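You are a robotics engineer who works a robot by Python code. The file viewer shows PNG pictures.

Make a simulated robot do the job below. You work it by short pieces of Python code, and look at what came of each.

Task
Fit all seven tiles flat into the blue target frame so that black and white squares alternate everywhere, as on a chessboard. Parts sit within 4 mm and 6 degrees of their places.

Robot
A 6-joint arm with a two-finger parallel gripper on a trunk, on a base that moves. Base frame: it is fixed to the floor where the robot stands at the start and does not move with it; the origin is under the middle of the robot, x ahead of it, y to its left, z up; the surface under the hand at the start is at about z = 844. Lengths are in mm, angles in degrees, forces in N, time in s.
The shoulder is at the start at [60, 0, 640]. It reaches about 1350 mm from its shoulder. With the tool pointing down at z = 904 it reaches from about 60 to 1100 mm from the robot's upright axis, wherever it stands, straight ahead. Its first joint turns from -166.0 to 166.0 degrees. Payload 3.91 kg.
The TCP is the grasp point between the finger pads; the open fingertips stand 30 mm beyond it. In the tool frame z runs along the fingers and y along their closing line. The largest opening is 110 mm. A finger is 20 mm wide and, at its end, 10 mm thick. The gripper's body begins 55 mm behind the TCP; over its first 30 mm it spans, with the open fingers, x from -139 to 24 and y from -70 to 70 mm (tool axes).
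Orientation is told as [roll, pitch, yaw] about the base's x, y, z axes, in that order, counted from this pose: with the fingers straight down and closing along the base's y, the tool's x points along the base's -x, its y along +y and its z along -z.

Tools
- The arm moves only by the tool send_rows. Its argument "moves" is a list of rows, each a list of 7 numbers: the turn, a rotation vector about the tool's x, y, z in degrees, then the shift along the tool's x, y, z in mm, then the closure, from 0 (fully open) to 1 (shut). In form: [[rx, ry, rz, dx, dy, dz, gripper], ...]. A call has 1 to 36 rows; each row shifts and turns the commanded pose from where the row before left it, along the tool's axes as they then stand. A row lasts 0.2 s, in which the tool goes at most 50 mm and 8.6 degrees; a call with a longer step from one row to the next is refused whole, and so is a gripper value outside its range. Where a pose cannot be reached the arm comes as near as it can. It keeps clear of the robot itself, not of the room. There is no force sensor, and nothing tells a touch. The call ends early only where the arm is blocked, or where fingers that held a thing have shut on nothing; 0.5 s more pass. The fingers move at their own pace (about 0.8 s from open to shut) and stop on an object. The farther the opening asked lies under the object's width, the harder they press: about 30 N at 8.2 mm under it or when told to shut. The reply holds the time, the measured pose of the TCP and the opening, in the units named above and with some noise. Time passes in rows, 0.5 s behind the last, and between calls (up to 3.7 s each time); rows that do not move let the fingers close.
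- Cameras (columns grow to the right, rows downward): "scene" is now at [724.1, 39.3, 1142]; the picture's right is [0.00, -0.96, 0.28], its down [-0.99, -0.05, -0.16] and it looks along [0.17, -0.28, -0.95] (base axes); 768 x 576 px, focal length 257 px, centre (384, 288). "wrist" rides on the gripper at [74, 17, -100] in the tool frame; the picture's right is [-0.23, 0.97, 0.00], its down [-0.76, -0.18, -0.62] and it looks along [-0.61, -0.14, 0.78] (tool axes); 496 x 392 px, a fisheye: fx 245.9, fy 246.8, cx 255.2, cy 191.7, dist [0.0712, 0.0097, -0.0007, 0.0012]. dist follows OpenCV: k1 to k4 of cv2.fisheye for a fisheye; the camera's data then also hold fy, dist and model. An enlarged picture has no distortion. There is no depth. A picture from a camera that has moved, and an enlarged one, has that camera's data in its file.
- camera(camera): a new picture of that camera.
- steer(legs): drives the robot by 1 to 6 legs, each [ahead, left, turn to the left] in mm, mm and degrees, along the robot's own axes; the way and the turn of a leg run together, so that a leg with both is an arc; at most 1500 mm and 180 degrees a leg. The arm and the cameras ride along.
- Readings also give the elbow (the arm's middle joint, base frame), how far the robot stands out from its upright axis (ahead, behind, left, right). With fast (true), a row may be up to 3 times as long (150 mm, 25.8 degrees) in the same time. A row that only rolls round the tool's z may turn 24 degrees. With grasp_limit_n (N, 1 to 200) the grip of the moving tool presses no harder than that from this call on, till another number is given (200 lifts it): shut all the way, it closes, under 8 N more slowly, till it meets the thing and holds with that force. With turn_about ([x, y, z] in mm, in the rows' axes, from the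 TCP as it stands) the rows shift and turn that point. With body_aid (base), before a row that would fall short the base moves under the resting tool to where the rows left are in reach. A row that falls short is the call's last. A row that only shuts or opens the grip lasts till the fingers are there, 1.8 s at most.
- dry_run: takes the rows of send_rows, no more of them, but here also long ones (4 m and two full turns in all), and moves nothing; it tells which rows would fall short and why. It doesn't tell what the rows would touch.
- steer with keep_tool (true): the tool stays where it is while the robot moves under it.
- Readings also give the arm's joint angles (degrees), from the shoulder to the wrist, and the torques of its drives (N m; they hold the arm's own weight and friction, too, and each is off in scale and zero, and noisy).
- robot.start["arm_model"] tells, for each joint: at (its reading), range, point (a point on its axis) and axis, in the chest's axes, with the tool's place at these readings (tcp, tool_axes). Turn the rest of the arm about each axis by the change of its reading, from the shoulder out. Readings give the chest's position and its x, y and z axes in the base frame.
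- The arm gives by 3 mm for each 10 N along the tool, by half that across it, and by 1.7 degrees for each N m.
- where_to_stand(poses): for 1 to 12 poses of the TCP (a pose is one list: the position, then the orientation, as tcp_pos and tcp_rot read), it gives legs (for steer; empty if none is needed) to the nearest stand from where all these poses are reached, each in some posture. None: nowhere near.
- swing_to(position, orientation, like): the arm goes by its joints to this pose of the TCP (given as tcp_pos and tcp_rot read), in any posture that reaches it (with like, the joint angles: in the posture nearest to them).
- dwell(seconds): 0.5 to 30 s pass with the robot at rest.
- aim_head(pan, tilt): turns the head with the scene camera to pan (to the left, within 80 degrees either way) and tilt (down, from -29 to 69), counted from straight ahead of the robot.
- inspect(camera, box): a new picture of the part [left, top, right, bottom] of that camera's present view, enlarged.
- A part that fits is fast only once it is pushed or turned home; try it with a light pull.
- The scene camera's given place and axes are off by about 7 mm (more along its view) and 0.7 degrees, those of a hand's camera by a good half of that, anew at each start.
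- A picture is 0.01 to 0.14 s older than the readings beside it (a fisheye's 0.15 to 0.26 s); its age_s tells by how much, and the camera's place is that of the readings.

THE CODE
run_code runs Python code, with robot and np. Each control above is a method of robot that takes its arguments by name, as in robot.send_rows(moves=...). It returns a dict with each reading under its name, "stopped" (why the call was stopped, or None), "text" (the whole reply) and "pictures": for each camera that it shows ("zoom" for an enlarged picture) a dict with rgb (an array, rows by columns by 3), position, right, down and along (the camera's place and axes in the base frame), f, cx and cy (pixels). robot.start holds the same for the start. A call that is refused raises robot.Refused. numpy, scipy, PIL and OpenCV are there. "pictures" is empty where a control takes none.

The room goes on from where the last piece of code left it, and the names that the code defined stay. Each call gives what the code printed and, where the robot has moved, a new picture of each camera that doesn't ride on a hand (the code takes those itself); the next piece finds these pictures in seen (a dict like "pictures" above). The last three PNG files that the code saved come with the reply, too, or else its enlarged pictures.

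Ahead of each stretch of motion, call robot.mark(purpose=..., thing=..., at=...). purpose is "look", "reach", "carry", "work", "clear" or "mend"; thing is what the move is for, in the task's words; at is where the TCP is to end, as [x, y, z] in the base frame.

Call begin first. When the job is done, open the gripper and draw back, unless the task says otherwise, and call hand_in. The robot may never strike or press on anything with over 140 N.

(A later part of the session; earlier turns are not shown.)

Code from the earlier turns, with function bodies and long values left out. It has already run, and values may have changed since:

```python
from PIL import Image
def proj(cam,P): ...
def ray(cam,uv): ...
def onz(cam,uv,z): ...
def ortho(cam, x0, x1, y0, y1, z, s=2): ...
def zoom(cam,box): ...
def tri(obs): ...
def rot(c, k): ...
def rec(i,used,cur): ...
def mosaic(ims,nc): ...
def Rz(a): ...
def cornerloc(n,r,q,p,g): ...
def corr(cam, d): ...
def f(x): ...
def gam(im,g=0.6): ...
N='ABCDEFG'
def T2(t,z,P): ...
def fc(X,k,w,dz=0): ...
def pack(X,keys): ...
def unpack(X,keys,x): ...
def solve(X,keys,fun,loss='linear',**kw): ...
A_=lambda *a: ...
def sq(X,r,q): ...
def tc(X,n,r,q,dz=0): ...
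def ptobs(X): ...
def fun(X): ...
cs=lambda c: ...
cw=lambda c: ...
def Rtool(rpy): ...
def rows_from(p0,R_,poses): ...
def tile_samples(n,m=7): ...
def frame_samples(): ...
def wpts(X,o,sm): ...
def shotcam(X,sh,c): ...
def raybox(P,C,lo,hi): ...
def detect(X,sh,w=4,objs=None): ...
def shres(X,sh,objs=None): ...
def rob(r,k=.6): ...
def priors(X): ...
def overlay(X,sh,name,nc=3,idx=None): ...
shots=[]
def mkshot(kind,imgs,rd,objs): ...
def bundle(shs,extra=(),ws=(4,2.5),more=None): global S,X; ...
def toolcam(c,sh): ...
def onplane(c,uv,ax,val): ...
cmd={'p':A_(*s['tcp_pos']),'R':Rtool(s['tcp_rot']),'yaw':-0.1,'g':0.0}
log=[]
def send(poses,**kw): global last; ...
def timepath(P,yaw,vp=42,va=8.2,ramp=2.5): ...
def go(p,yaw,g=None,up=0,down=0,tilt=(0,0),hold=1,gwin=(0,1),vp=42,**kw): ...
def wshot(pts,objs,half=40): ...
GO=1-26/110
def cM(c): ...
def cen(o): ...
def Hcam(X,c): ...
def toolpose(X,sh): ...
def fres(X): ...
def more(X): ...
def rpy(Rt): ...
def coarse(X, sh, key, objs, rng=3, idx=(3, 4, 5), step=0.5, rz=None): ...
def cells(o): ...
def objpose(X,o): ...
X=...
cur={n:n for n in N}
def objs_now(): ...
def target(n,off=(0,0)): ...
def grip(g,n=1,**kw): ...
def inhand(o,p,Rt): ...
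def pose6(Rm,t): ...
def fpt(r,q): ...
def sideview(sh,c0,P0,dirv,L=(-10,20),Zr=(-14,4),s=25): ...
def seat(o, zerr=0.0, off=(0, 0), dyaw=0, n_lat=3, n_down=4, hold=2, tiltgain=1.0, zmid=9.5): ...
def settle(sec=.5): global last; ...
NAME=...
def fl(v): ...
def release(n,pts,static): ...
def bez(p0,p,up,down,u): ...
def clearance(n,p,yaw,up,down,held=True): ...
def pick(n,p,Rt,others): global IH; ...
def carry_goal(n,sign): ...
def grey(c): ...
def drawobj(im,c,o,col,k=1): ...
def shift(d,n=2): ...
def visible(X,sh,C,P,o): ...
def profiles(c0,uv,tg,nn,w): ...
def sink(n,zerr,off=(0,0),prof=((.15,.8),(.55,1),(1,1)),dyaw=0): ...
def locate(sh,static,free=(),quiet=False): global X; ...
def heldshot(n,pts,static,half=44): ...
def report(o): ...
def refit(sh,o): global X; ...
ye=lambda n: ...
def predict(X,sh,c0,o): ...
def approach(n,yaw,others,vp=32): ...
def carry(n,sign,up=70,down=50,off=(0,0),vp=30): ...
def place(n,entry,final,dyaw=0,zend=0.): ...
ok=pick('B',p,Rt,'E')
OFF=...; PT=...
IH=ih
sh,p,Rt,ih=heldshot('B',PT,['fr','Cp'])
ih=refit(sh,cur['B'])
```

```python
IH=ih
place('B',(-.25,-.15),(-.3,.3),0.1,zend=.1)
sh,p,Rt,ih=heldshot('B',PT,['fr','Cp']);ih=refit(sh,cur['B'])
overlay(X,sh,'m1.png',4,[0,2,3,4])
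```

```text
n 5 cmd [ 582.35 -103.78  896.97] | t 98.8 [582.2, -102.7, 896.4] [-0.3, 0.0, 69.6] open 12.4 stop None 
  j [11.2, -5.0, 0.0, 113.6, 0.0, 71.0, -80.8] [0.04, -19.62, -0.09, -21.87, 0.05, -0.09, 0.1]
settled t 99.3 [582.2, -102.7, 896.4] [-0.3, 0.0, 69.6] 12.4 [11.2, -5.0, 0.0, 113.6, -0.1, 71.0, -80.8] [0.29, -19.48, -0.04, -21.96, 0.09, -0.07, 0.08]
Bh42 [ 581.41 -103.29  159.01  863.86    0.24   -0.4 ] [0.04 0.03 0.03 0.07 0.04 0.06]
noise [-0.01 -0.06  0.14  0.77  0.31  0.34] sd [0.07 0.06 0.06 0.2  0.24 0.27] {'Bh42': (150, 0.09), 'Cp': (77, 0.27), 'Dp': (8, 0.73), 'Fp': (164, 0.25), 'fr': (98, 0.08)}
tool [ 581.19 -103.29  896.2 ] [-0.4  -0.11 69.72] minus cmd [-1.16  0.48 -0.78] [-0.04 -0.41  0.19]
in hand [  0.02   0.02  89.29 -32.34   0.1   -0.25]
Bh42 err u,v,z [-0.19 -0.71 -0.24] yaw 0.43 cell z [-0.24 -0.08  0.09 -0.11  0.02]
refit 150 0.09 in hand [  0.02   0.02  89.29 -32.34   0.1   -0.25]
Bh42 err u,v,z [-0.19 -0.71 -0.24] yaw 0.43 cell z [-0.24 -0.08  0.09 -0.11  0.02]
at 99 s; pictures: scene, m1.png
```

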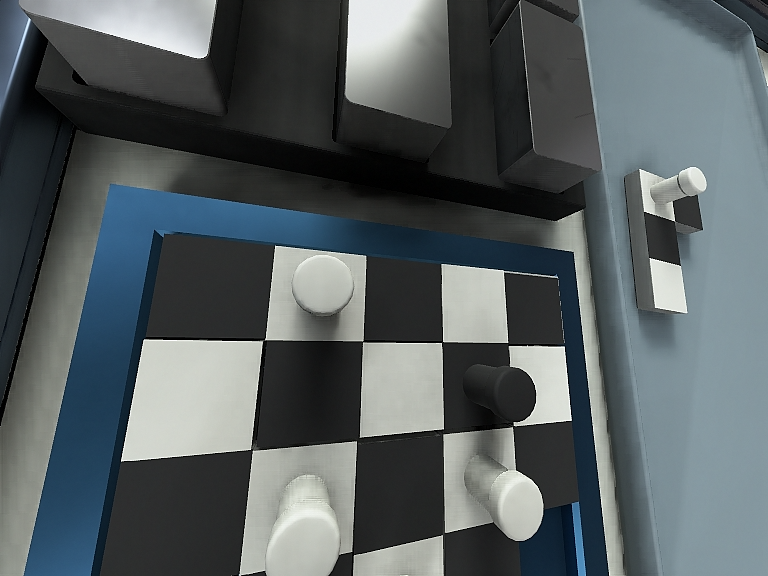

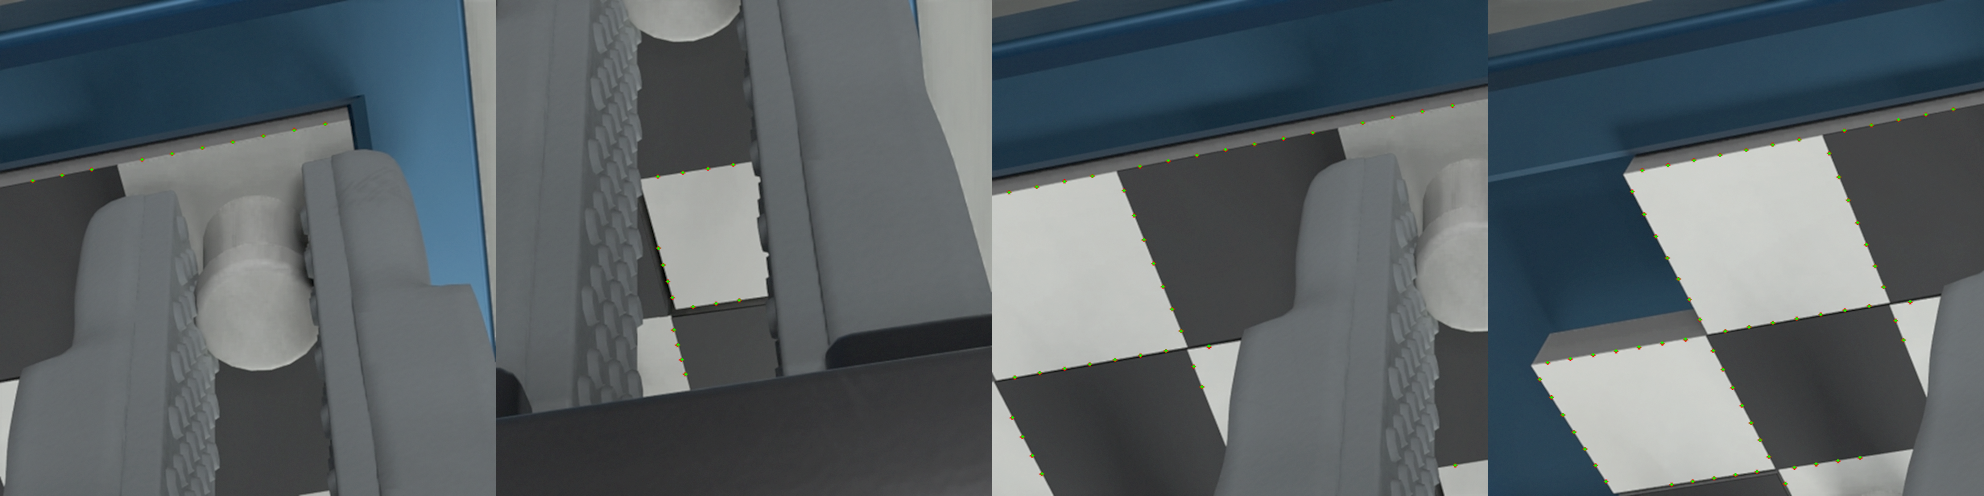

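```python
sh=release('B',PT,['fr','Cp'])
OFF=A_(-1.2,2.6,0.3)
print(clearance('E',objpose(X,'E')[1]+[0,0,54]-OFF,X['E'][2]+90,60,25,held=False))
sh,p,Rt=approach('E',X['E'][2]+90,'CF')
```

```text
n 1 cmd [ 582.35 -103.78  896.97] | t 99.9 [582.2, -102.6, 896.4] [-0.3, 0.0, 69.6] open 26.3 stop None 
  j [11.2, -4.9, 0.0, 113.6, -0.1, 71.0, -80.8] [0.3, -19.29, -0.06, -21.48, 0.11, -0.05, 0.0]
settled t 100.4 [582.2, -102.6, 896.3] [-0.3, 0.0, 69.6] 26.3 [11.2, -4.9, 0.0, 113.6, 0.0, 71.0, -80.8] [0.27, -19.61, -0.54, -21.42, 0.15, 0.03, 0.06]
Traceback (most recent call last):
  File "code54", line 2, in <module>
    sh=release('B',PT,['fr','Cp'])
  File "code27", line 13, in release
    locate(sh,static,placed)
    ~~~~~~^^^^^^^^^^^^^^^^^^
  File "code39", line 12, in locate
    coarse(X,sh,o,[o],idx=(0,1,2,3) if six else (0,1,2),rng=(3,3,3,3) if six else (1.5,1.5,1.5),step=(.5,.5,1,.5) if six else (.25,.25,.5));x0=X[o].copy()
    ~~~~~~^^^^^^^^^^^^^^^^^^^^^^^^^^^^^^^^^^^^^^^^^^^^^^^^^^^^^^^^^^^^^^^^^^^^^^^^^^^^^^^^^^^^^^^^^^^^^^^^^^^^^^^^^^^^^^^^^^^^^^^^^^^^^^^^^
  File "code17", line 15, in coarse
    J=np.concatenate([d[0] for d in data]);G=np.concatenate([d[1] for d in data])
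ValueError: need at least one array to concatenate
at 100 s; pictures: scene, 617_zoom.png, 618_zoom.png, 619_zoom.png
```

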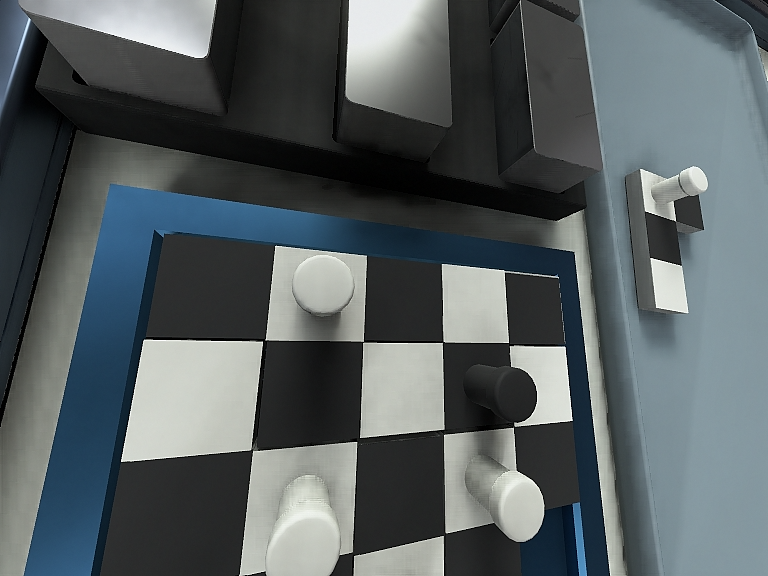

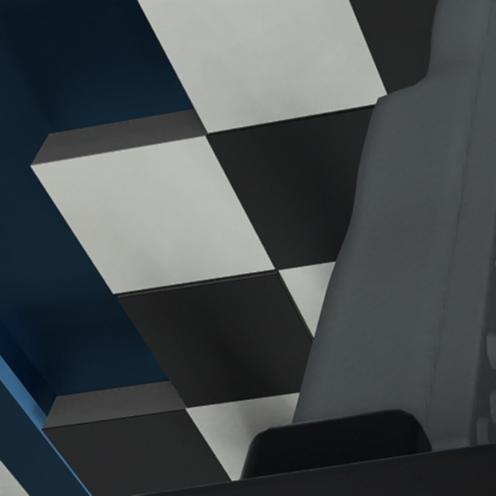

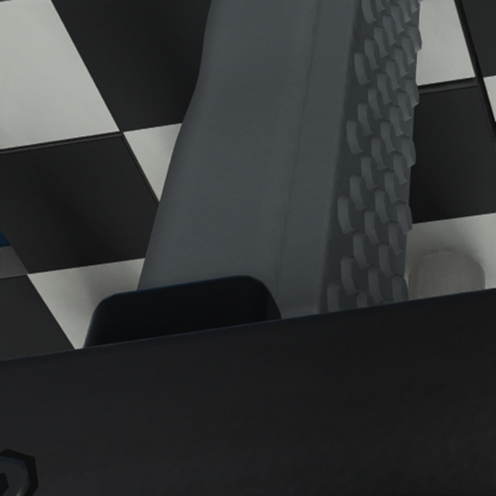

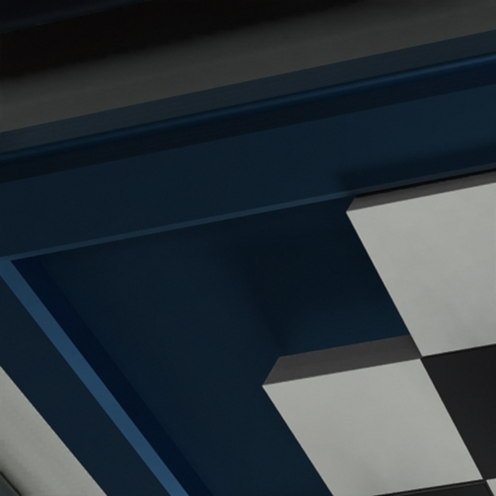

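```python
coarse0=coarse
def coarse(*a,**k):
    try: return coarse0(*a,**k)
    except ValueError: return None
sh=shots[-1];locate(sh,['fr','Cp','Dp'],['Bp','Fp']);report('Bp');report('Fp')
OFF=A_(-1.2,2.6,0.3)
cl=clearance('E',objpose(X,'E')[1]+[0,0,54]-OFF,X['E'][2]+90,60,25,held=False);print(cl)
assert min(cl.values())>3
sh,p,Rt=approach('E',X['E'][2]+90,'CF')
```

```text
Bp [ 581.45 -103.02  158.85] [0.01 0.01 0.01]
Fp [ 648.94  -73.63 -111.41] [0.02 0.01 0.03]
noise [-0.1   0.02  0.05  0.86  0.66  0.5 ] sd [0.05 0.03 0.04 0.04 0.11 0.06] {'Bp': (217, 0.13), 'Cp': (70, 0.38), 'Dp': (32, 0.12), 'Fp': (172, 0.15), 'fr': (97, 0.09)}
tool [ 581.27 -102.92  896.25] [-0.28  0.01 69.61] minus cmd [-1.08  0.85 -0.72] [-0.1  -0.26  0.09]
Bp err u,v,z [-0.25 -0.45  0.  ] yaw 0.27 cell z [0. 0. 0. 0. 0.]
Fp err u,v,z [-0.1  -0.38  0.  ] yaw 0.01 cell z [0. 0. 0. 0. 0.]
{'B': 13.1, 'F': 26.8, 'C': 29.7, 'G': 28.9, 'E': 19.6}
n 13 cmd [847.05   4.54 909.74] | t 103.5 [846.4, 7.6, 908.9] [-0.1, 0.1, 64.7] open 26.3 stop None 
  j [-0.6, 18.9, 0.0, 83.1, -0.1, 77.7, -64.0] [0.67, -44.49, -0.05, -21.96, 0.16, -0.15, 0.05]
settled t 104.0 [845.9, 7.5, 908.4] [-0.1, 0.1, 64.7] 26.3 [-0.5, 19.0, 0.0, 83.0, -0.1, 77.7, -64.0] [0.38, -44.83, -0.16, -22.14, 0.06, -0.11, 0.03]
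noise [-0.02 -0.17  0.1  -0.16 -0.4   0.21] sd [0.06 0.03 0.01 0.04 0.06 0.04] {'Ap': (35, 0.52), 'Cp': (45, 0.25), 'E': (168, 0.19), 'Gp': (64, 0.12), 'fr': (72, 0.3), 'S': (28, 0.36)}
tool [845.76   7.24 908.76] [-0.31  0.04 64.56] minus cmd [-1.29  2.7  -0.97] [-0.17 -0.26 -0.02]
knob in tool [ 0.0147857   0.16004072 52.72982703]
at 104 s; pictures: scene, m1.png, w0.png
```

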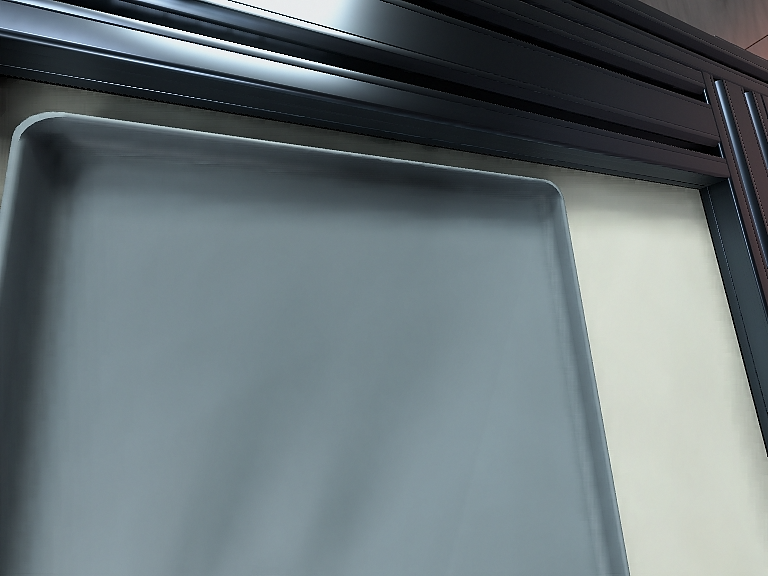

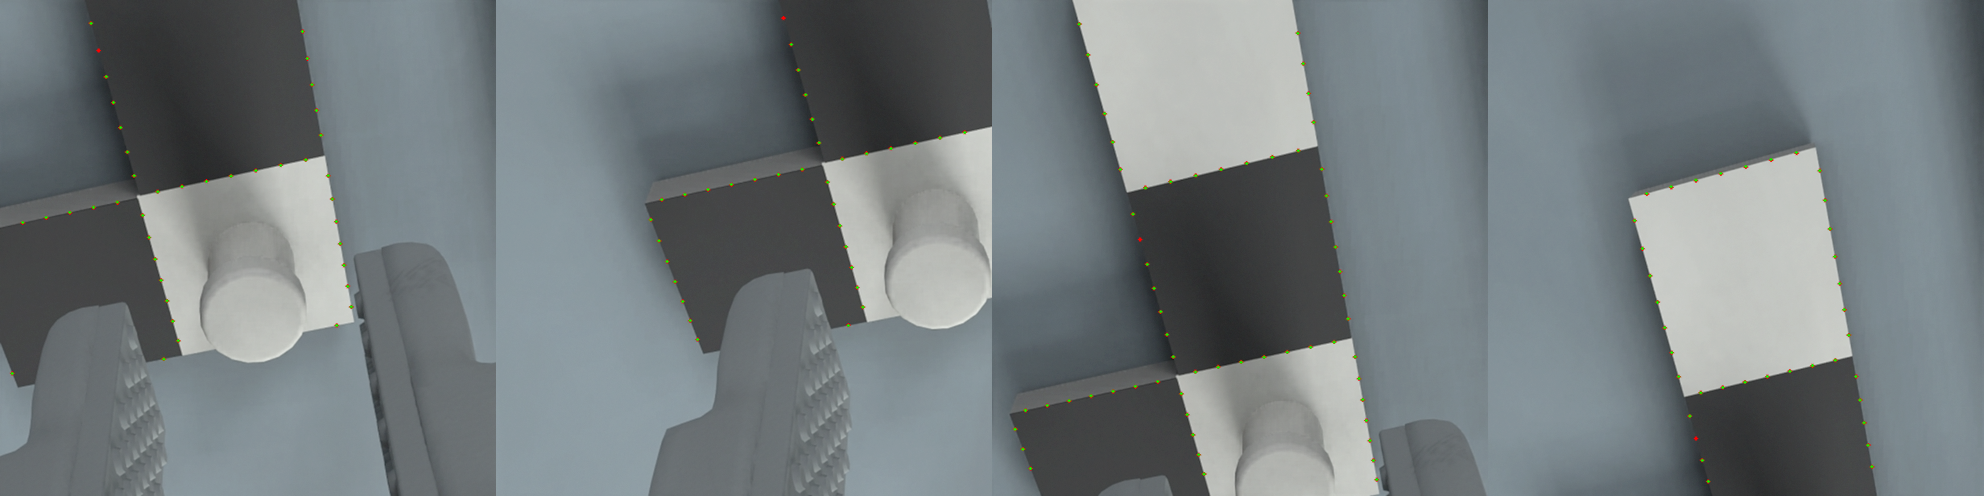

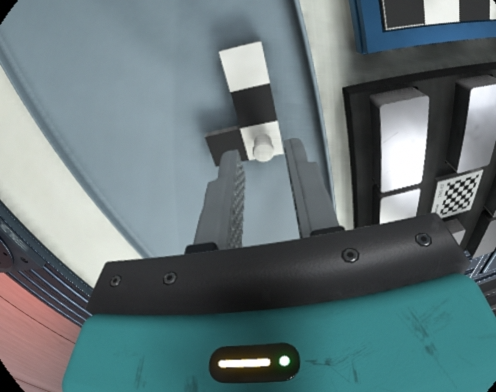

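```python
ok=pick('E',p,Rt,'G');print(ok)
if ok:
    IH[1][2]=32.0;OFF=A_(-1.6,1.5,-0.3)
    carry('E',-1,70,50,off=(.5,-.8),vp=36)
    PT=[fpt(4.2,5.2),fpt(4.2,3),fpt(2,3.5),fpt(.5,2.3),fpt(-.6,5.3),fpt(2.3,5.3),fpt(3,2.3)]
    sh,p,Rt,ih=heldshot('E',PT,['fr','Cp']);ih=refit(sh,cur['E'])
    locate(sh,['fr','Cp'],['Fp','Bp'],quiet=True);report('Fp');report('Bp')
    overlay(X,sh,'m1.png',4,[0,1,2,3,4,6,8,9])
```

```text
n 4 cmd [847.14   4.44 889.21] | t 105.0 [844.8, 7.4, 888.9] [-0.1, 0.1, 64.7] open 26.3 stop None 
  j [-0.6, 19.1, 0.0, 84.9, -0.1, 75.7, -64.0] [0.52, -44.95, -0.22, -22.11, 0.07, -0.14, 0.04]
noise [-0.11  0.01  0.12  0.94  0.29  2.35] sd [0.07 0.02 0.01 0.02 0.04 0.04] {'Ap': (23, 0.35), 'Cp': (36, 0.27), 'E': (136, 0.26), 'Gp': (38, 0.08), 'fr': (42, 0.19), 'S': (14, 0.3)}
tool [844.58   7.84 891.63] [-0.27  0.13 64.56] minus cmd [-2.56  3.4   2.42] [-0.23 -0.19 -0.02]
knob in tool [ 0.00608027 -1.28156201 35.59748607]
n 1 cmd [847.14   4.44 889.21] | t 105.8 [845.1, 7.2, 888.9] [-0.1, 0.1, 64.7] open 12.3 stop None 
  j [-0.5, 19.1, 0.0, 84.8, -0.1, 75.7, -64.0] [1.13, -44.09, -0.25, -20.94, 0.05, -0.02, 0.01]
True
[ 680.3195677  -143.06827265  908.9       ] -111.43959629923714 50 {'G': 27.7, 'C': 16.6}
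n 25 cmd [ 680.32 -143.07  908.9 ] | t 111.3 [677.6, -142.0, 908.8] [0.1, -0.1, -111.5] open 12.3 stop None 
  j [12.9, 4.5, 0.0, 102.0, -0.1, 73.3, 98.6] [0.34, -29.2, -0.53, -22.22, -0.12, 0.07, 0.03]
settled t 111.8 [677.5, -142.3, 908.3] [0.1, -0.1, -111.5] 12.3 [12.9, 4.5, 0.0, 102.0, -0.1, 73.3, 98.5] [0.29, -29.95, -0.24, -22.11, -0.19, 0.13, 0.03]
Eh46 [ 677.71 -142.1   159.72  875.81   -0.27   -0.33] [0.03 0.02 0.04 0.05 0.13 0.25]
noise [ 0.05  0.05  0.07  0.46  1.68 -0.09] sd [0.02 0.03 0.02 0.03 0.02 0.06] {'Bp': (156, 0.18), 'Cp': (56, 0.26), 'Dp': (68, 0.32), 'Eh46': (105, 0.24), 'Fp': (145, 0.31), 'Gp': (11, 0.12), 'fr': (80, 0.09)}
tool [ 677.64 -141.72  908.61] [  -0.04   -0.1  -111.41] minus cmd [-2.68  1.35 -0.29] [-0.08  0.07  0.03]
in hand [  0.27   0.23 -88.87 -32.8    0.44  -0.03]
Eh46 err u,v,z [-0.24 -1.67 11.71] yaw 1.14 cell z [11.71 11.53 11.65 11.59]
refit 105 0.24 in hand [  0.27   0.23 -88.87 -32.8    0.44  -0.02]
Eh46 err u,v,z [-0.24 -1.67 11.71] yaw 1.14 cell z [11.71 11.53 11.65 11.59]
noise [ 0.05  0.05  0.07  0.46  1.68 -0.09] sd [0.02 0.03 0.02 0.03 0.02 0.06] {'Bp': (156, 0.11), 'Cp': (56, 0.26), 'Dp': (68, 0.32), 'Eh46': (105, 0.24), 'Fp': (145, 0.16), 'Gp': (11, 0.12), 'fr': (80, 0.09)}
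tool [ 677.64 -141.72  908.61] [  -0.04   -0.1  -111.41] minus cmd [-2.68  1.35 -0.29] [-0.08  0.07  0.03]
Fp err u,v,z [-0.08 -0.46  0.  ] yaw -0.04 cell z [0. 0. 0. 0. 0.]
Bp err u,v,z [-0.29 -0.47  0.  ] yaw 0.25 cell z [0. 0. 0. 0. 0.]
at 112 s; pictures: scene, w0.png, m1.png
```

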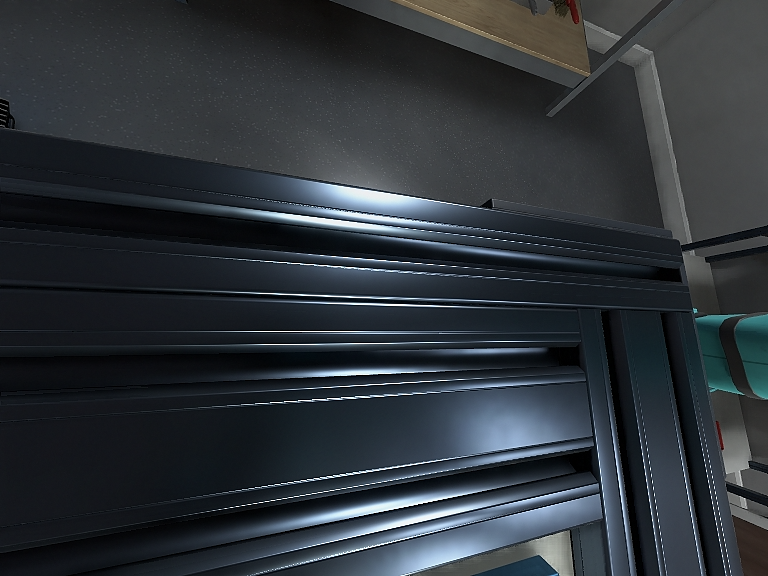

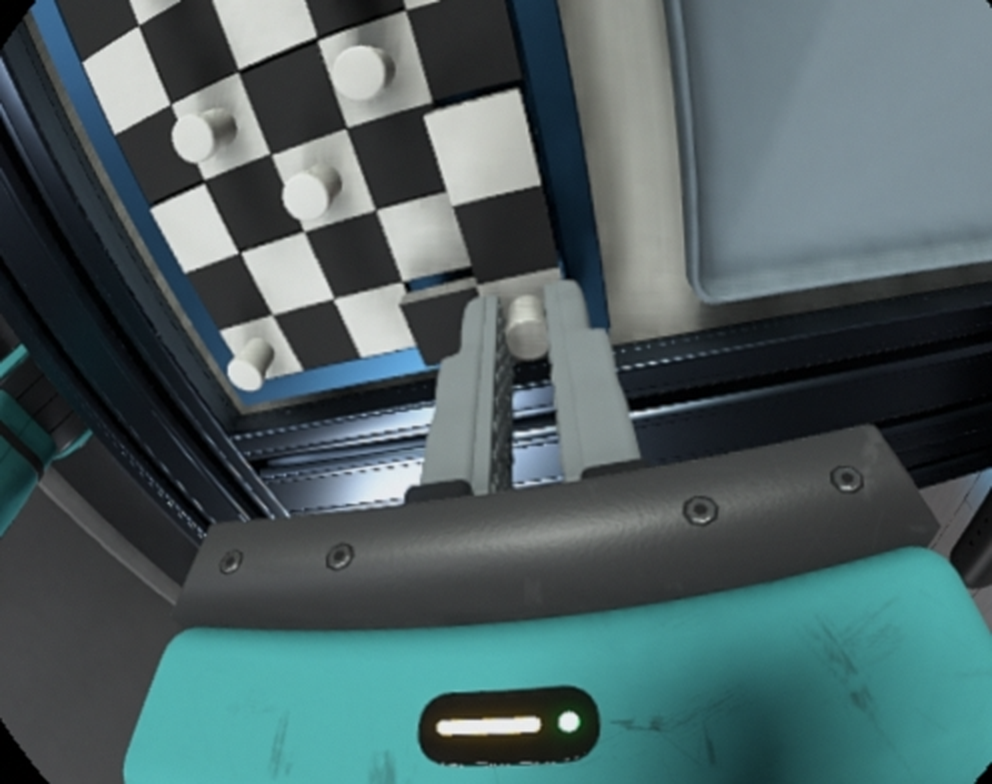

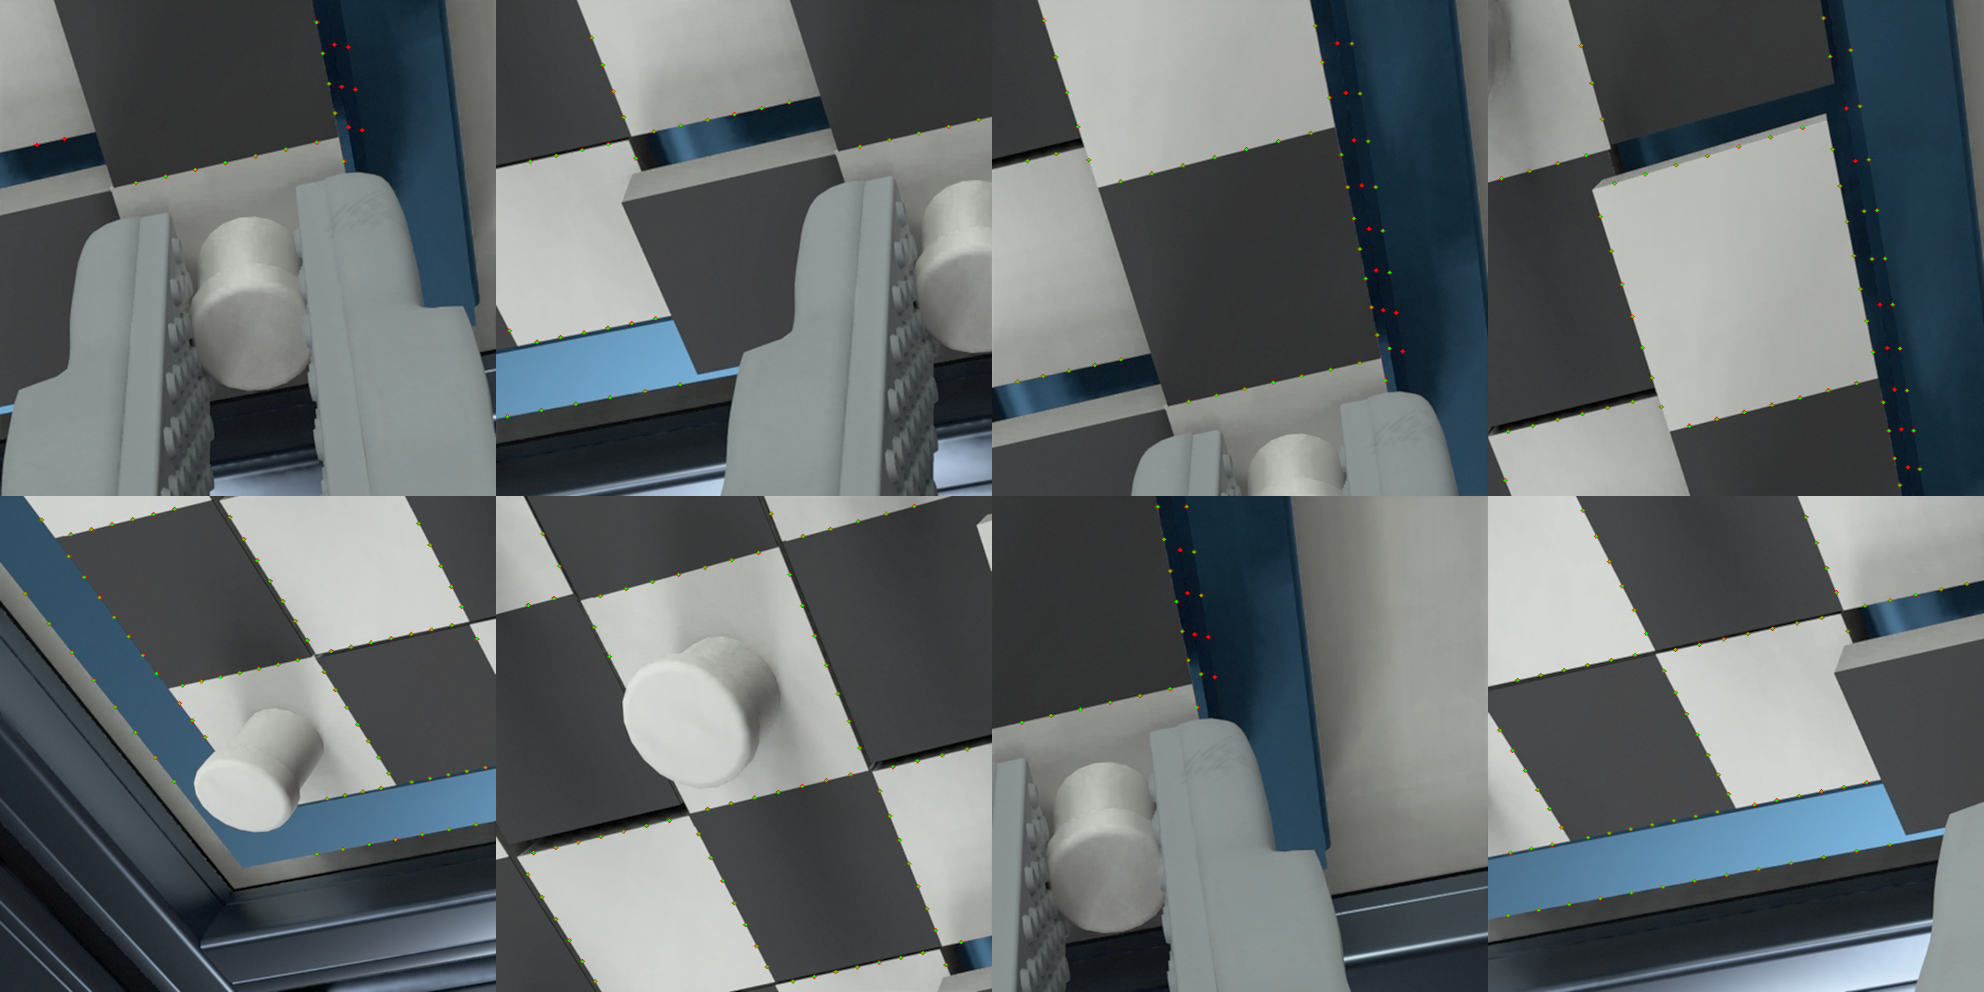

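```python
IH=ih
sink('E',6.0,(.6,-1.0),((.05,.8),(.35,1),(.7,1),(1,1)),dyaw=-1.2)
sh,p,Rt,ih=heldshot('E',PT,['fr','Cp','Bp']);ih=refit(sh,cur['E'])
overlay(X,sh,'m1.png',4,[0,1,2,3])
```

```text
n 4 cmd [ 681.35 -142.75  903.19] | t 113.0 [680.3, -141.2, 903.4] [0.0, -0.1, -112.4] open 12.3 stop None 
  j [12.8, 4.7, 0.0, 102.3, -0.1, 72.8, 99.6] [0.66, -29.69, -0.1, -21.66, -0.08, 0.0, 0.05]
settled t 113.5 [680.3, -141.5, 903.0] [0.0, -0.1, -112.4] 12.3 [12.8, 4.7, 0.0, 102.4, -0.1, 72.7, 99.6] [0.45, -30.15, -0.06, -21.95, -0.19, -0.02, 0.03]
Eh47 [ 679.32 -141.23  158.74  869.72   -0.49   -0.24] [0.02 0.02 0.04 0.05 0.13 0.23]
noise [0.03 0.01 0.08 0.8  1.88 0.4 ] sd [0.02 0.02 0.01 0.02 0.02 0.04] {'Bp': (151, 0.1), 'Cp': (57, 0.26), 'Dp': (70, 0.22), 'Eh47': (100, 0.15), 'Fp': (124, 0.19), 'Gp': (11, 0.44), 'fr': (80, 0.1)}
tool [ 679.28 -140.89  902.46] [  -0.1    -0.05 -112.44] minus cmd [-2.07  1.87 -0.73] [-0.    0.11  0.2 ]
in hand [  0.27   0.23 -88.82 -32.74   0.51  -0.31]
Eh47 err u,v,z [ 0.94 -0.27  5.62] yaw 0.16 cell z [5.62 5.43 5.45 5.29]
refit 100 0.15 in hand [  0.27   0.23 -88.82 -32.74   0.51  -0.31]
Eh47 err u,v,z [ 0.94 -0.27  5.62] yaw 0.16 cell z [5.62 5.43 5.45 5.29]
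at 114 s; pictures: scene, m1.png
```

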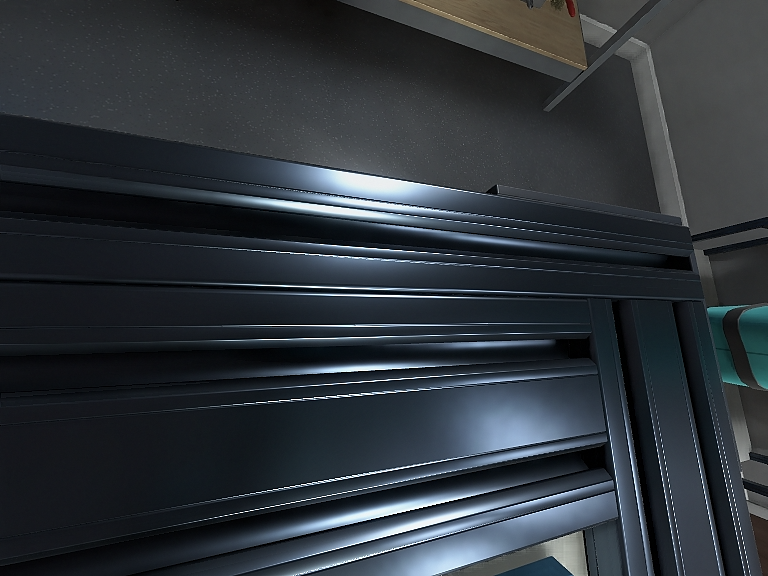

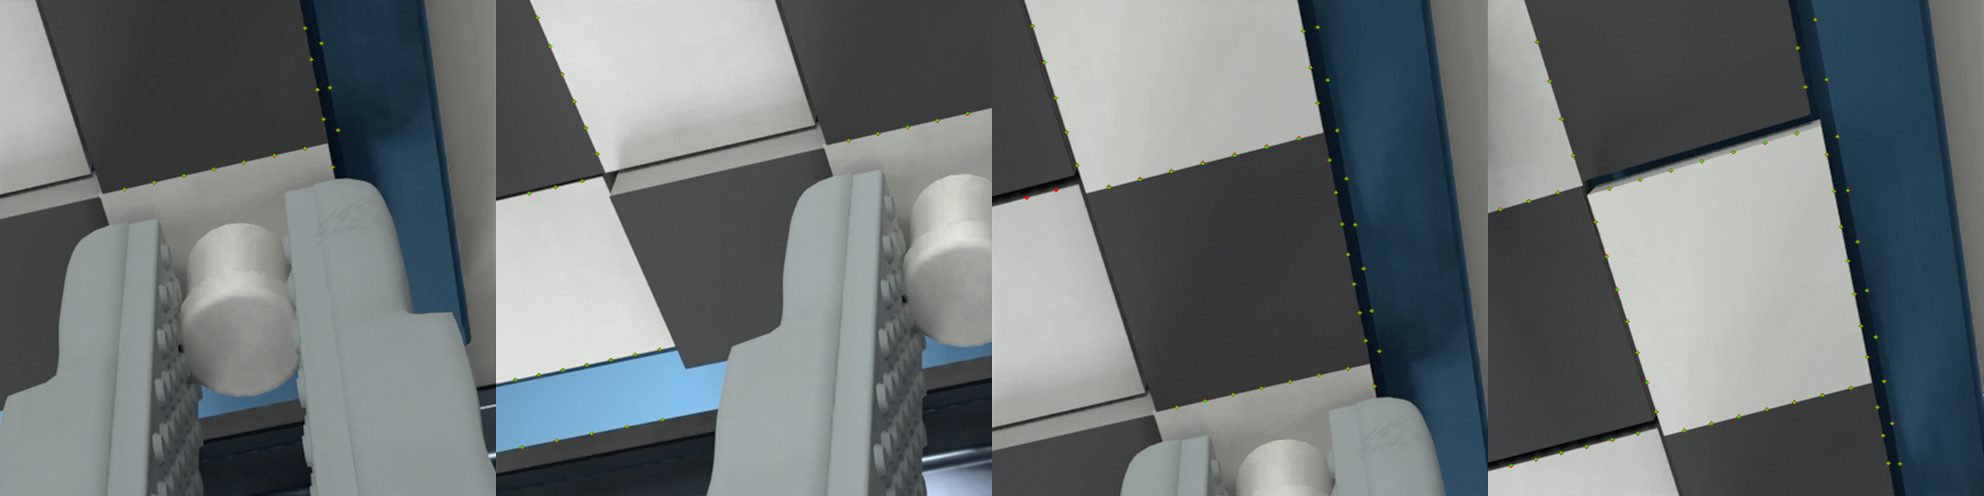

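```python
IH=ih
place('E',(.1,-.1),(.1,-.1),0.,zend=.1)
sh,p,Rt,ih=heldshot('E',PT,['fr','Cp','Bp']);ih=refit(sh,cur['E'])
overlay(X,sh,'m1.png',4,[0,1,2,3])
```

```text
n 5 cmd [ 680.63 -142.29  897.67] | t 114.9 [679.7, -141.8, 897.2] [0.0, -0.1, -112.4] open 12.3 stop None 
  j [12.8, 4.9, 0.0, 102.8, -0.1, 72.2, 99.6] [1.11, -29.87, -0.36, -22.11, -0.23, -0.05, 0.01]
settled t 115.4 [679.7, -141.8, 897.2] [0.0, -0.1, -112.4] 12.3 [12.8, 4.9, 0.0, 102.8, -0.1, 72.2, 99.6] [0.44, -30.05, -0.39, -21.78, -0.21, -0.04, 0.0]
Eh48 [ 679.04 -141.49  158.65  864.5    -0.34   -0.02] [0.02 0.02 0.04 0.05 0.12 0.22]
noise [ 0.01  0.06 -0.07  0.38  2.25  0.06] sd [0.02 0.02 0.01 0.02 0.02 0.03] {'Bp': (161, 0.13), 'Cp': (54, 0.32), 'Dp': (68, 0.23), 'Eh48': (100, 0.09), 'Fp': (160, 0.14), 'Gp': (11, 0.35), 'fr': (79, 0.1)}
tool [ 679.13 -141.13  897.39] [  -0.09   -0.07 -112.43] minus cmd [-1.5   1.16 -0.29] [-0.03  0.11  0.21]
in hand [  0.32   0.1  -88.93 -32.88   0.24  -0.23]
Eh48 err u,v,z [ 0.77 -0.61  0.4 ] yaw 0.07 cell z [0.4  0.34 0.27 0.13]
refit 100 0.09 in hand [  0.32   0.1  -88.93 -32.88   0.24  -0.23]
Eh48 err u,v,z [ 0.77 -0.61  0.4 ] yaw 0.07 cell z [0.4  0.34 0.27 0.13]
at 115 s; pictures: scene, m1.png
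```

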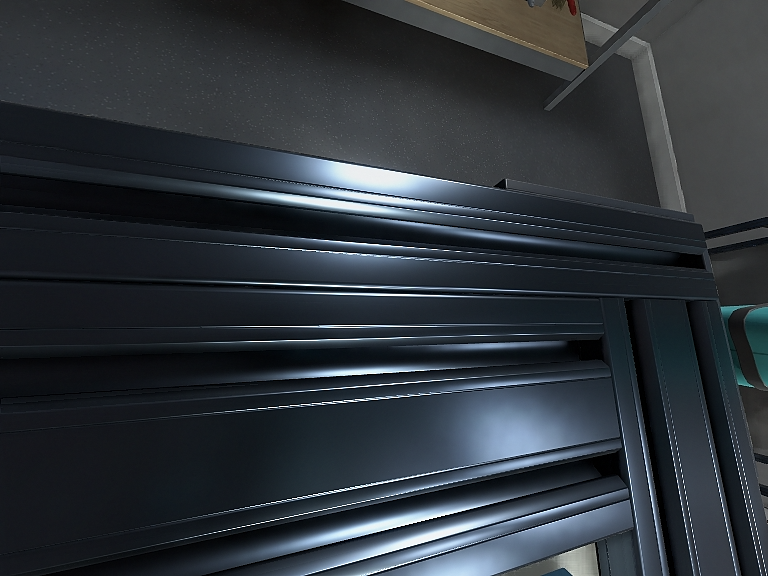

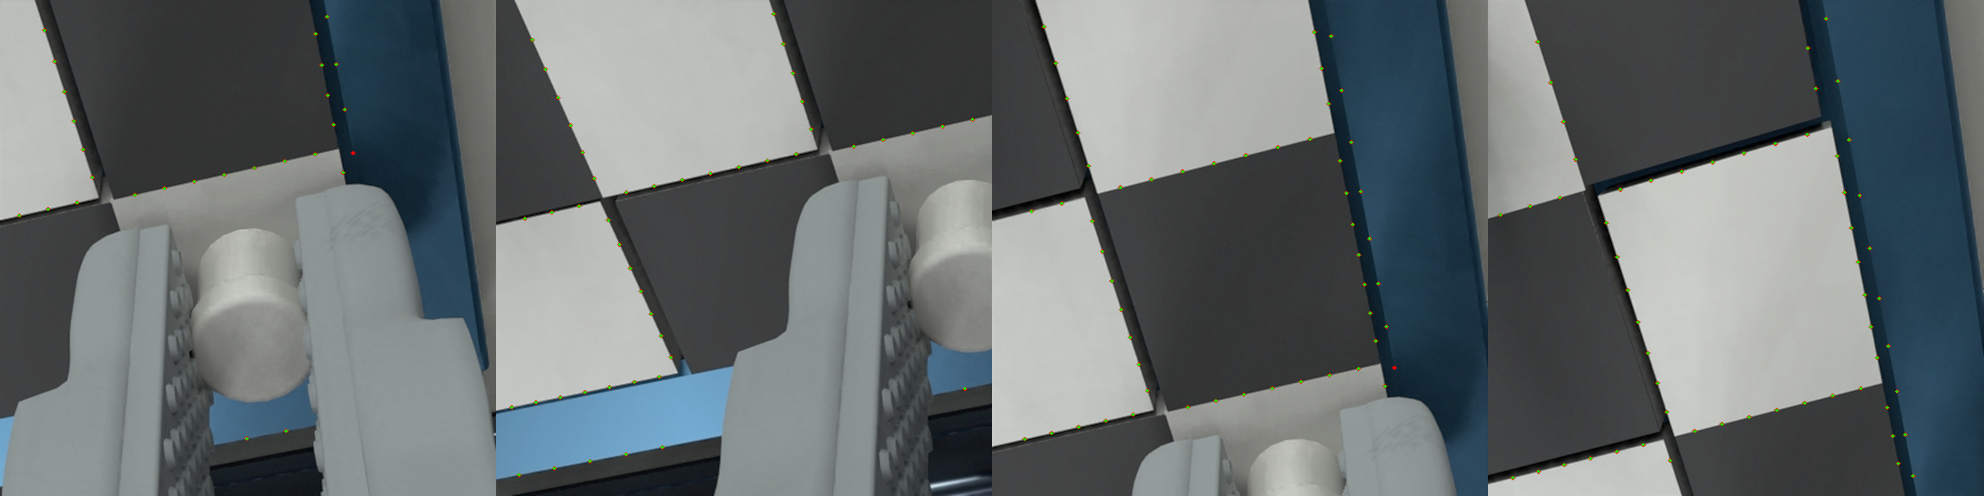

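```python
dest=fpt(1.5,2);dest[2]=1020
robot.mark(purpose='clear',thing=NAME['E'],at=fl(dest))
grip(GO,1)
X['Ep']=X[cur['E']][:3].copy();cur['E']='Ep'
go(dest,cmd['yaw'],0.0,up=70,gwin=(.55,1),vp=28,hold=0);settle()
sh=wshot([fpt(r,q) for r in (.3,2,3.7) for q in (.3,1.8,3.2,4.7)],objs_now(),40)
p,Rt=locate(sh,['fr','S'],[n+'p' for n in N],quiet=True)
for n in N: report(n+'p')
for n in N:
    X[n+'p']=np.r_[X[n+'p'][:3],864.1,0,0]
    for w in (3,2):
        detect(X,sh,w,[n+'p']);X,So,R=solve(X,[n+'p'],lambda Y:rob(shres(Y,sh),.6)/.5,max_nfev=15)
    print(n,'height',round(X[n+'p'][3]-864.1,2),'tilt',X[n+'p'][4:].round(2),'sd',So[n+'p'][3:].round(2))
c=shotcam(X,sh,log[-1]['cam']);u,v=proj(c,fpt(2,2.5));z=zoom('wrist',[u-115,max(0,v-115),u+115,max(0,v-115)+230])
Image.fromarray(z['rgb']).resize((992,992),Image.LANCZOS).save('m1.png')
Image.fromarray(log[-1]['cam']['rgb']).resize((992,784),Image.LANCZOS).save('w0.png')
```

```text
n 1 cmd [ 680.63 -142.29  897.67] | t 115.9 [679.7, -142.0, 896.9] [-0.1, 0.0, -112.9] open 26.3 stop None 
  j [12.9, 4.9, 0.0, 102.8, 0.0, 72.2, 100.0] [0.29, -29.84, -0.06, -21.59, -0.2, 0.07, 0.09]
n 9 cmd [ 670.74  -53.88 1020.  ] | t 118.1 [669.5, -52.7, 1019.3] [0.1, 0.0, -112.6] open 110.2 stop None 
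  j [5.0, 1.2, 0.0, 94.1, 0.0, 84.4, 107.7] [0.43, -26.44, -0.32, -22.22, -0.19, 0.11, 0.03]
settled t 118.6 [669.3, -52.7, 1019.3] [0.0, 0.1, -112.6] 110.2 [5.0, 1.2, 0.0, 94.1, 0.1, 84.4, 107.6] [0.97, -26.44, -0.36, -21.85, -0.15, 0.05, 0.05]
noise [0.03 0.06 0.04 1.45 1.41 0.52] sd [0.02 0.04 0.01 0.12 0.07 0.04] {'Ap': (113, 0.21), 'Bp': (266, 0.22), 'Cp': (216, 0.21), 'Dp': (217, 0.13), 'Ep': (166, 0.18), 'Fp': (363, 0.14), 'Gp': (200, 0.16), 'fr': (317, 0.11), 'S': (14, 0.27)}
tool [ 669.    -53.06 1019.43] [  -0.11    0.05 -112.65] minus cmd [-1.74  0.82 -0.57] [ 0.08  0.08 -0.01]
Ap err u,v,z [0.93 0.65 0.  ] yaw -0.11 cell z [0. 0. 0. 0.]
Bp err u,v,z [-0.26 -0.49  0.  ] yaw 0.26 cell z [0. 0. 0. 0. 0.]
Cp err u,v,z [-0.03 -0.09  0.  ] yaw -0.14 cell z [0. 0. 0. 0.]
Dp err u,v,z [0.28 0.55 0.  ] yaw -0.43 cell z [0. 0. 0. 0.]
Ep err u,v,z [ 0.78 -0.69  0.  ] yaw 0.03 cell z [0. 0. 0. 0.]
Fp err u,v,z [-0.07 -0.49  0.  ] yaw -0.02 cell z [0. 0. 0. 0. 0.]
Gp err u,v,z [0.46 0.73 0.  ] yaw 0.11 cell z [0. 0. 0.]
A height 0.33 tilt [ 0.03 -0.11] sd [0.32 0.42 0.38]
B height 0.2 tilt [-0.02  0.12] sd [0.08 0.09 0.07]
C height 0.1 tilt [-0.61  0.14] sd [0.12 0.22 0.17]
D height 0.27 tilt [-0.59  0.24] sd [0.13 0.16 0.15]
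E height 0.4 tilt [0.04 0.21] sd [0.16 0.18 0.13]
F height 0.08 tilt [-0.02  0.06] sd [0.1  0.07 0.06]
G height 0.27 tilt [-0.19 -0.43] sd [0.19 0.29 0.26]
at 119 s; pictures: scene, m1.png, w0.png
```

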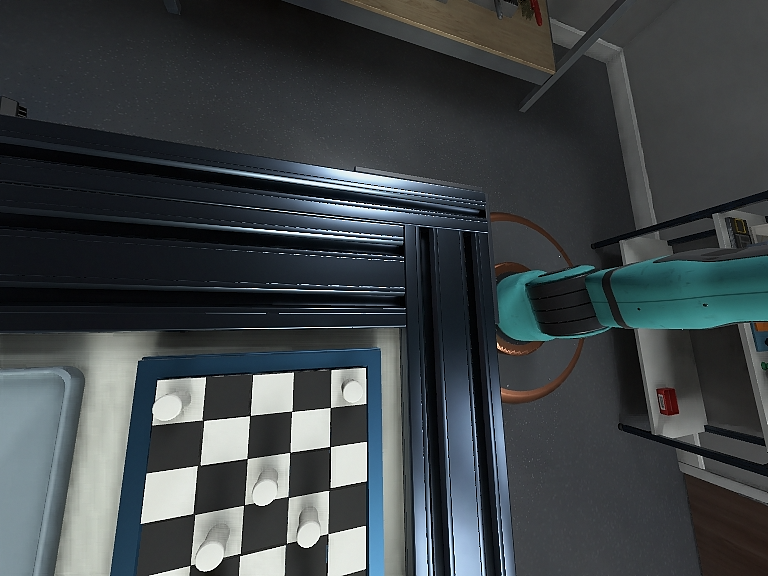

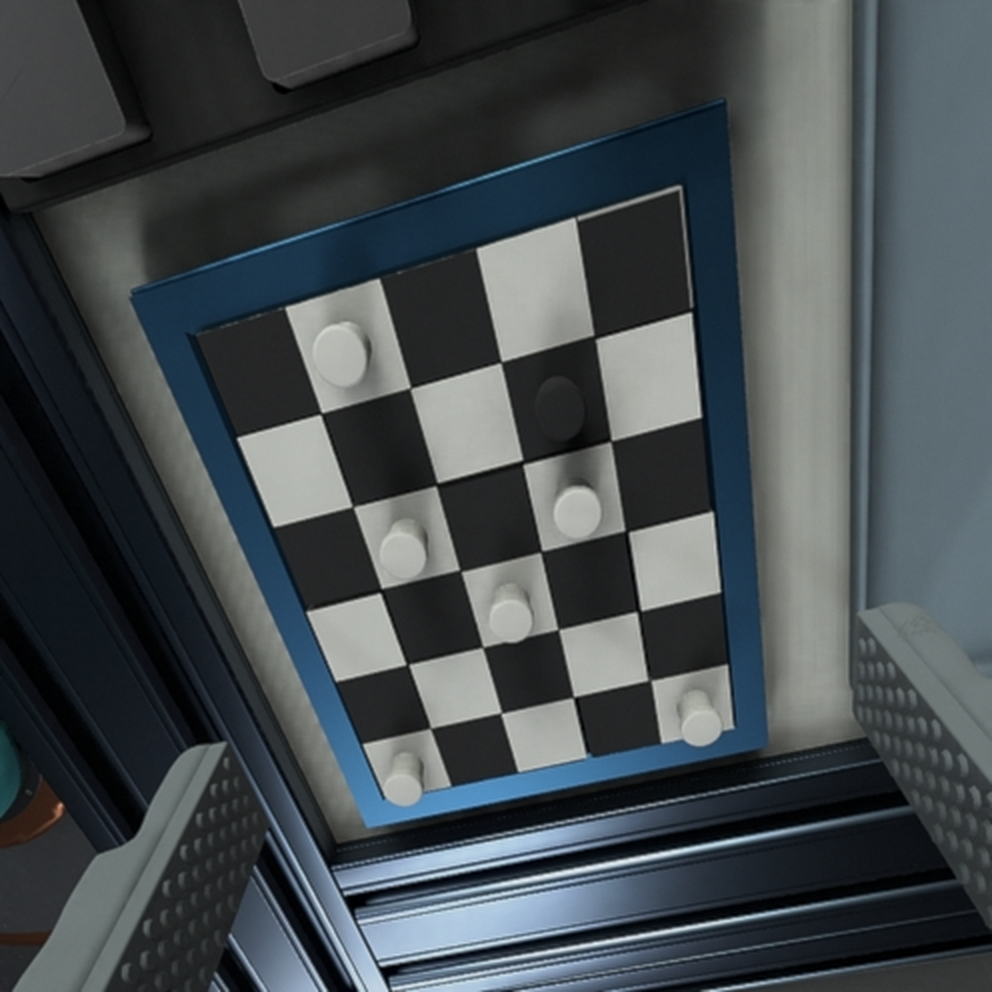

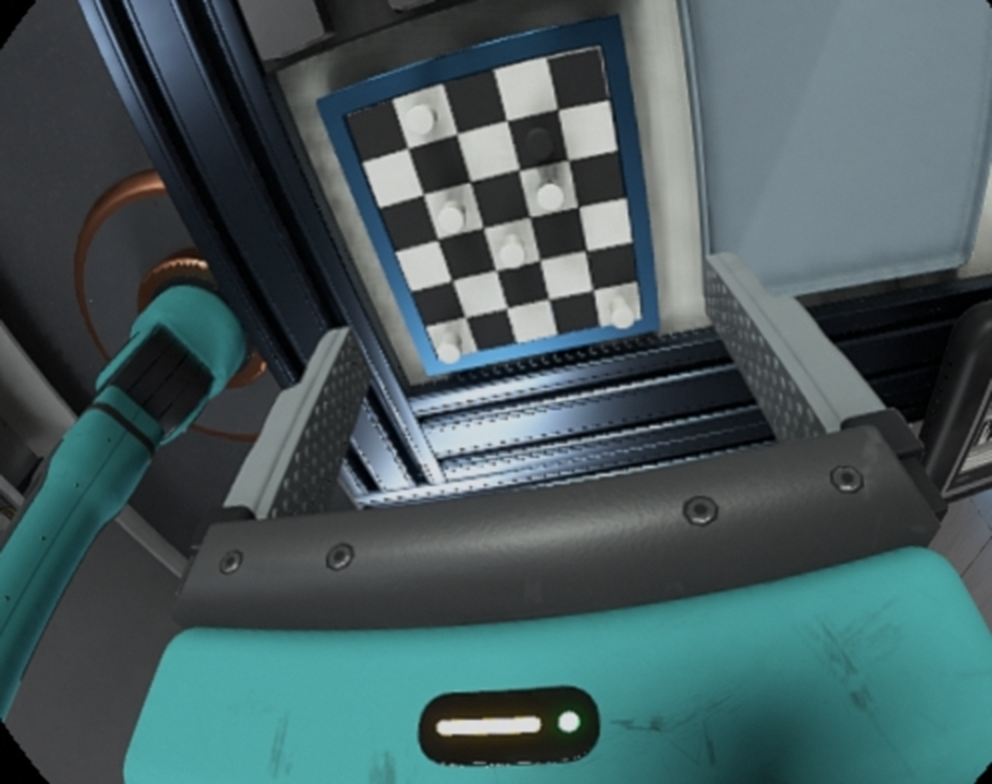

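Request:
hand_in()

```text
Handed in.
```

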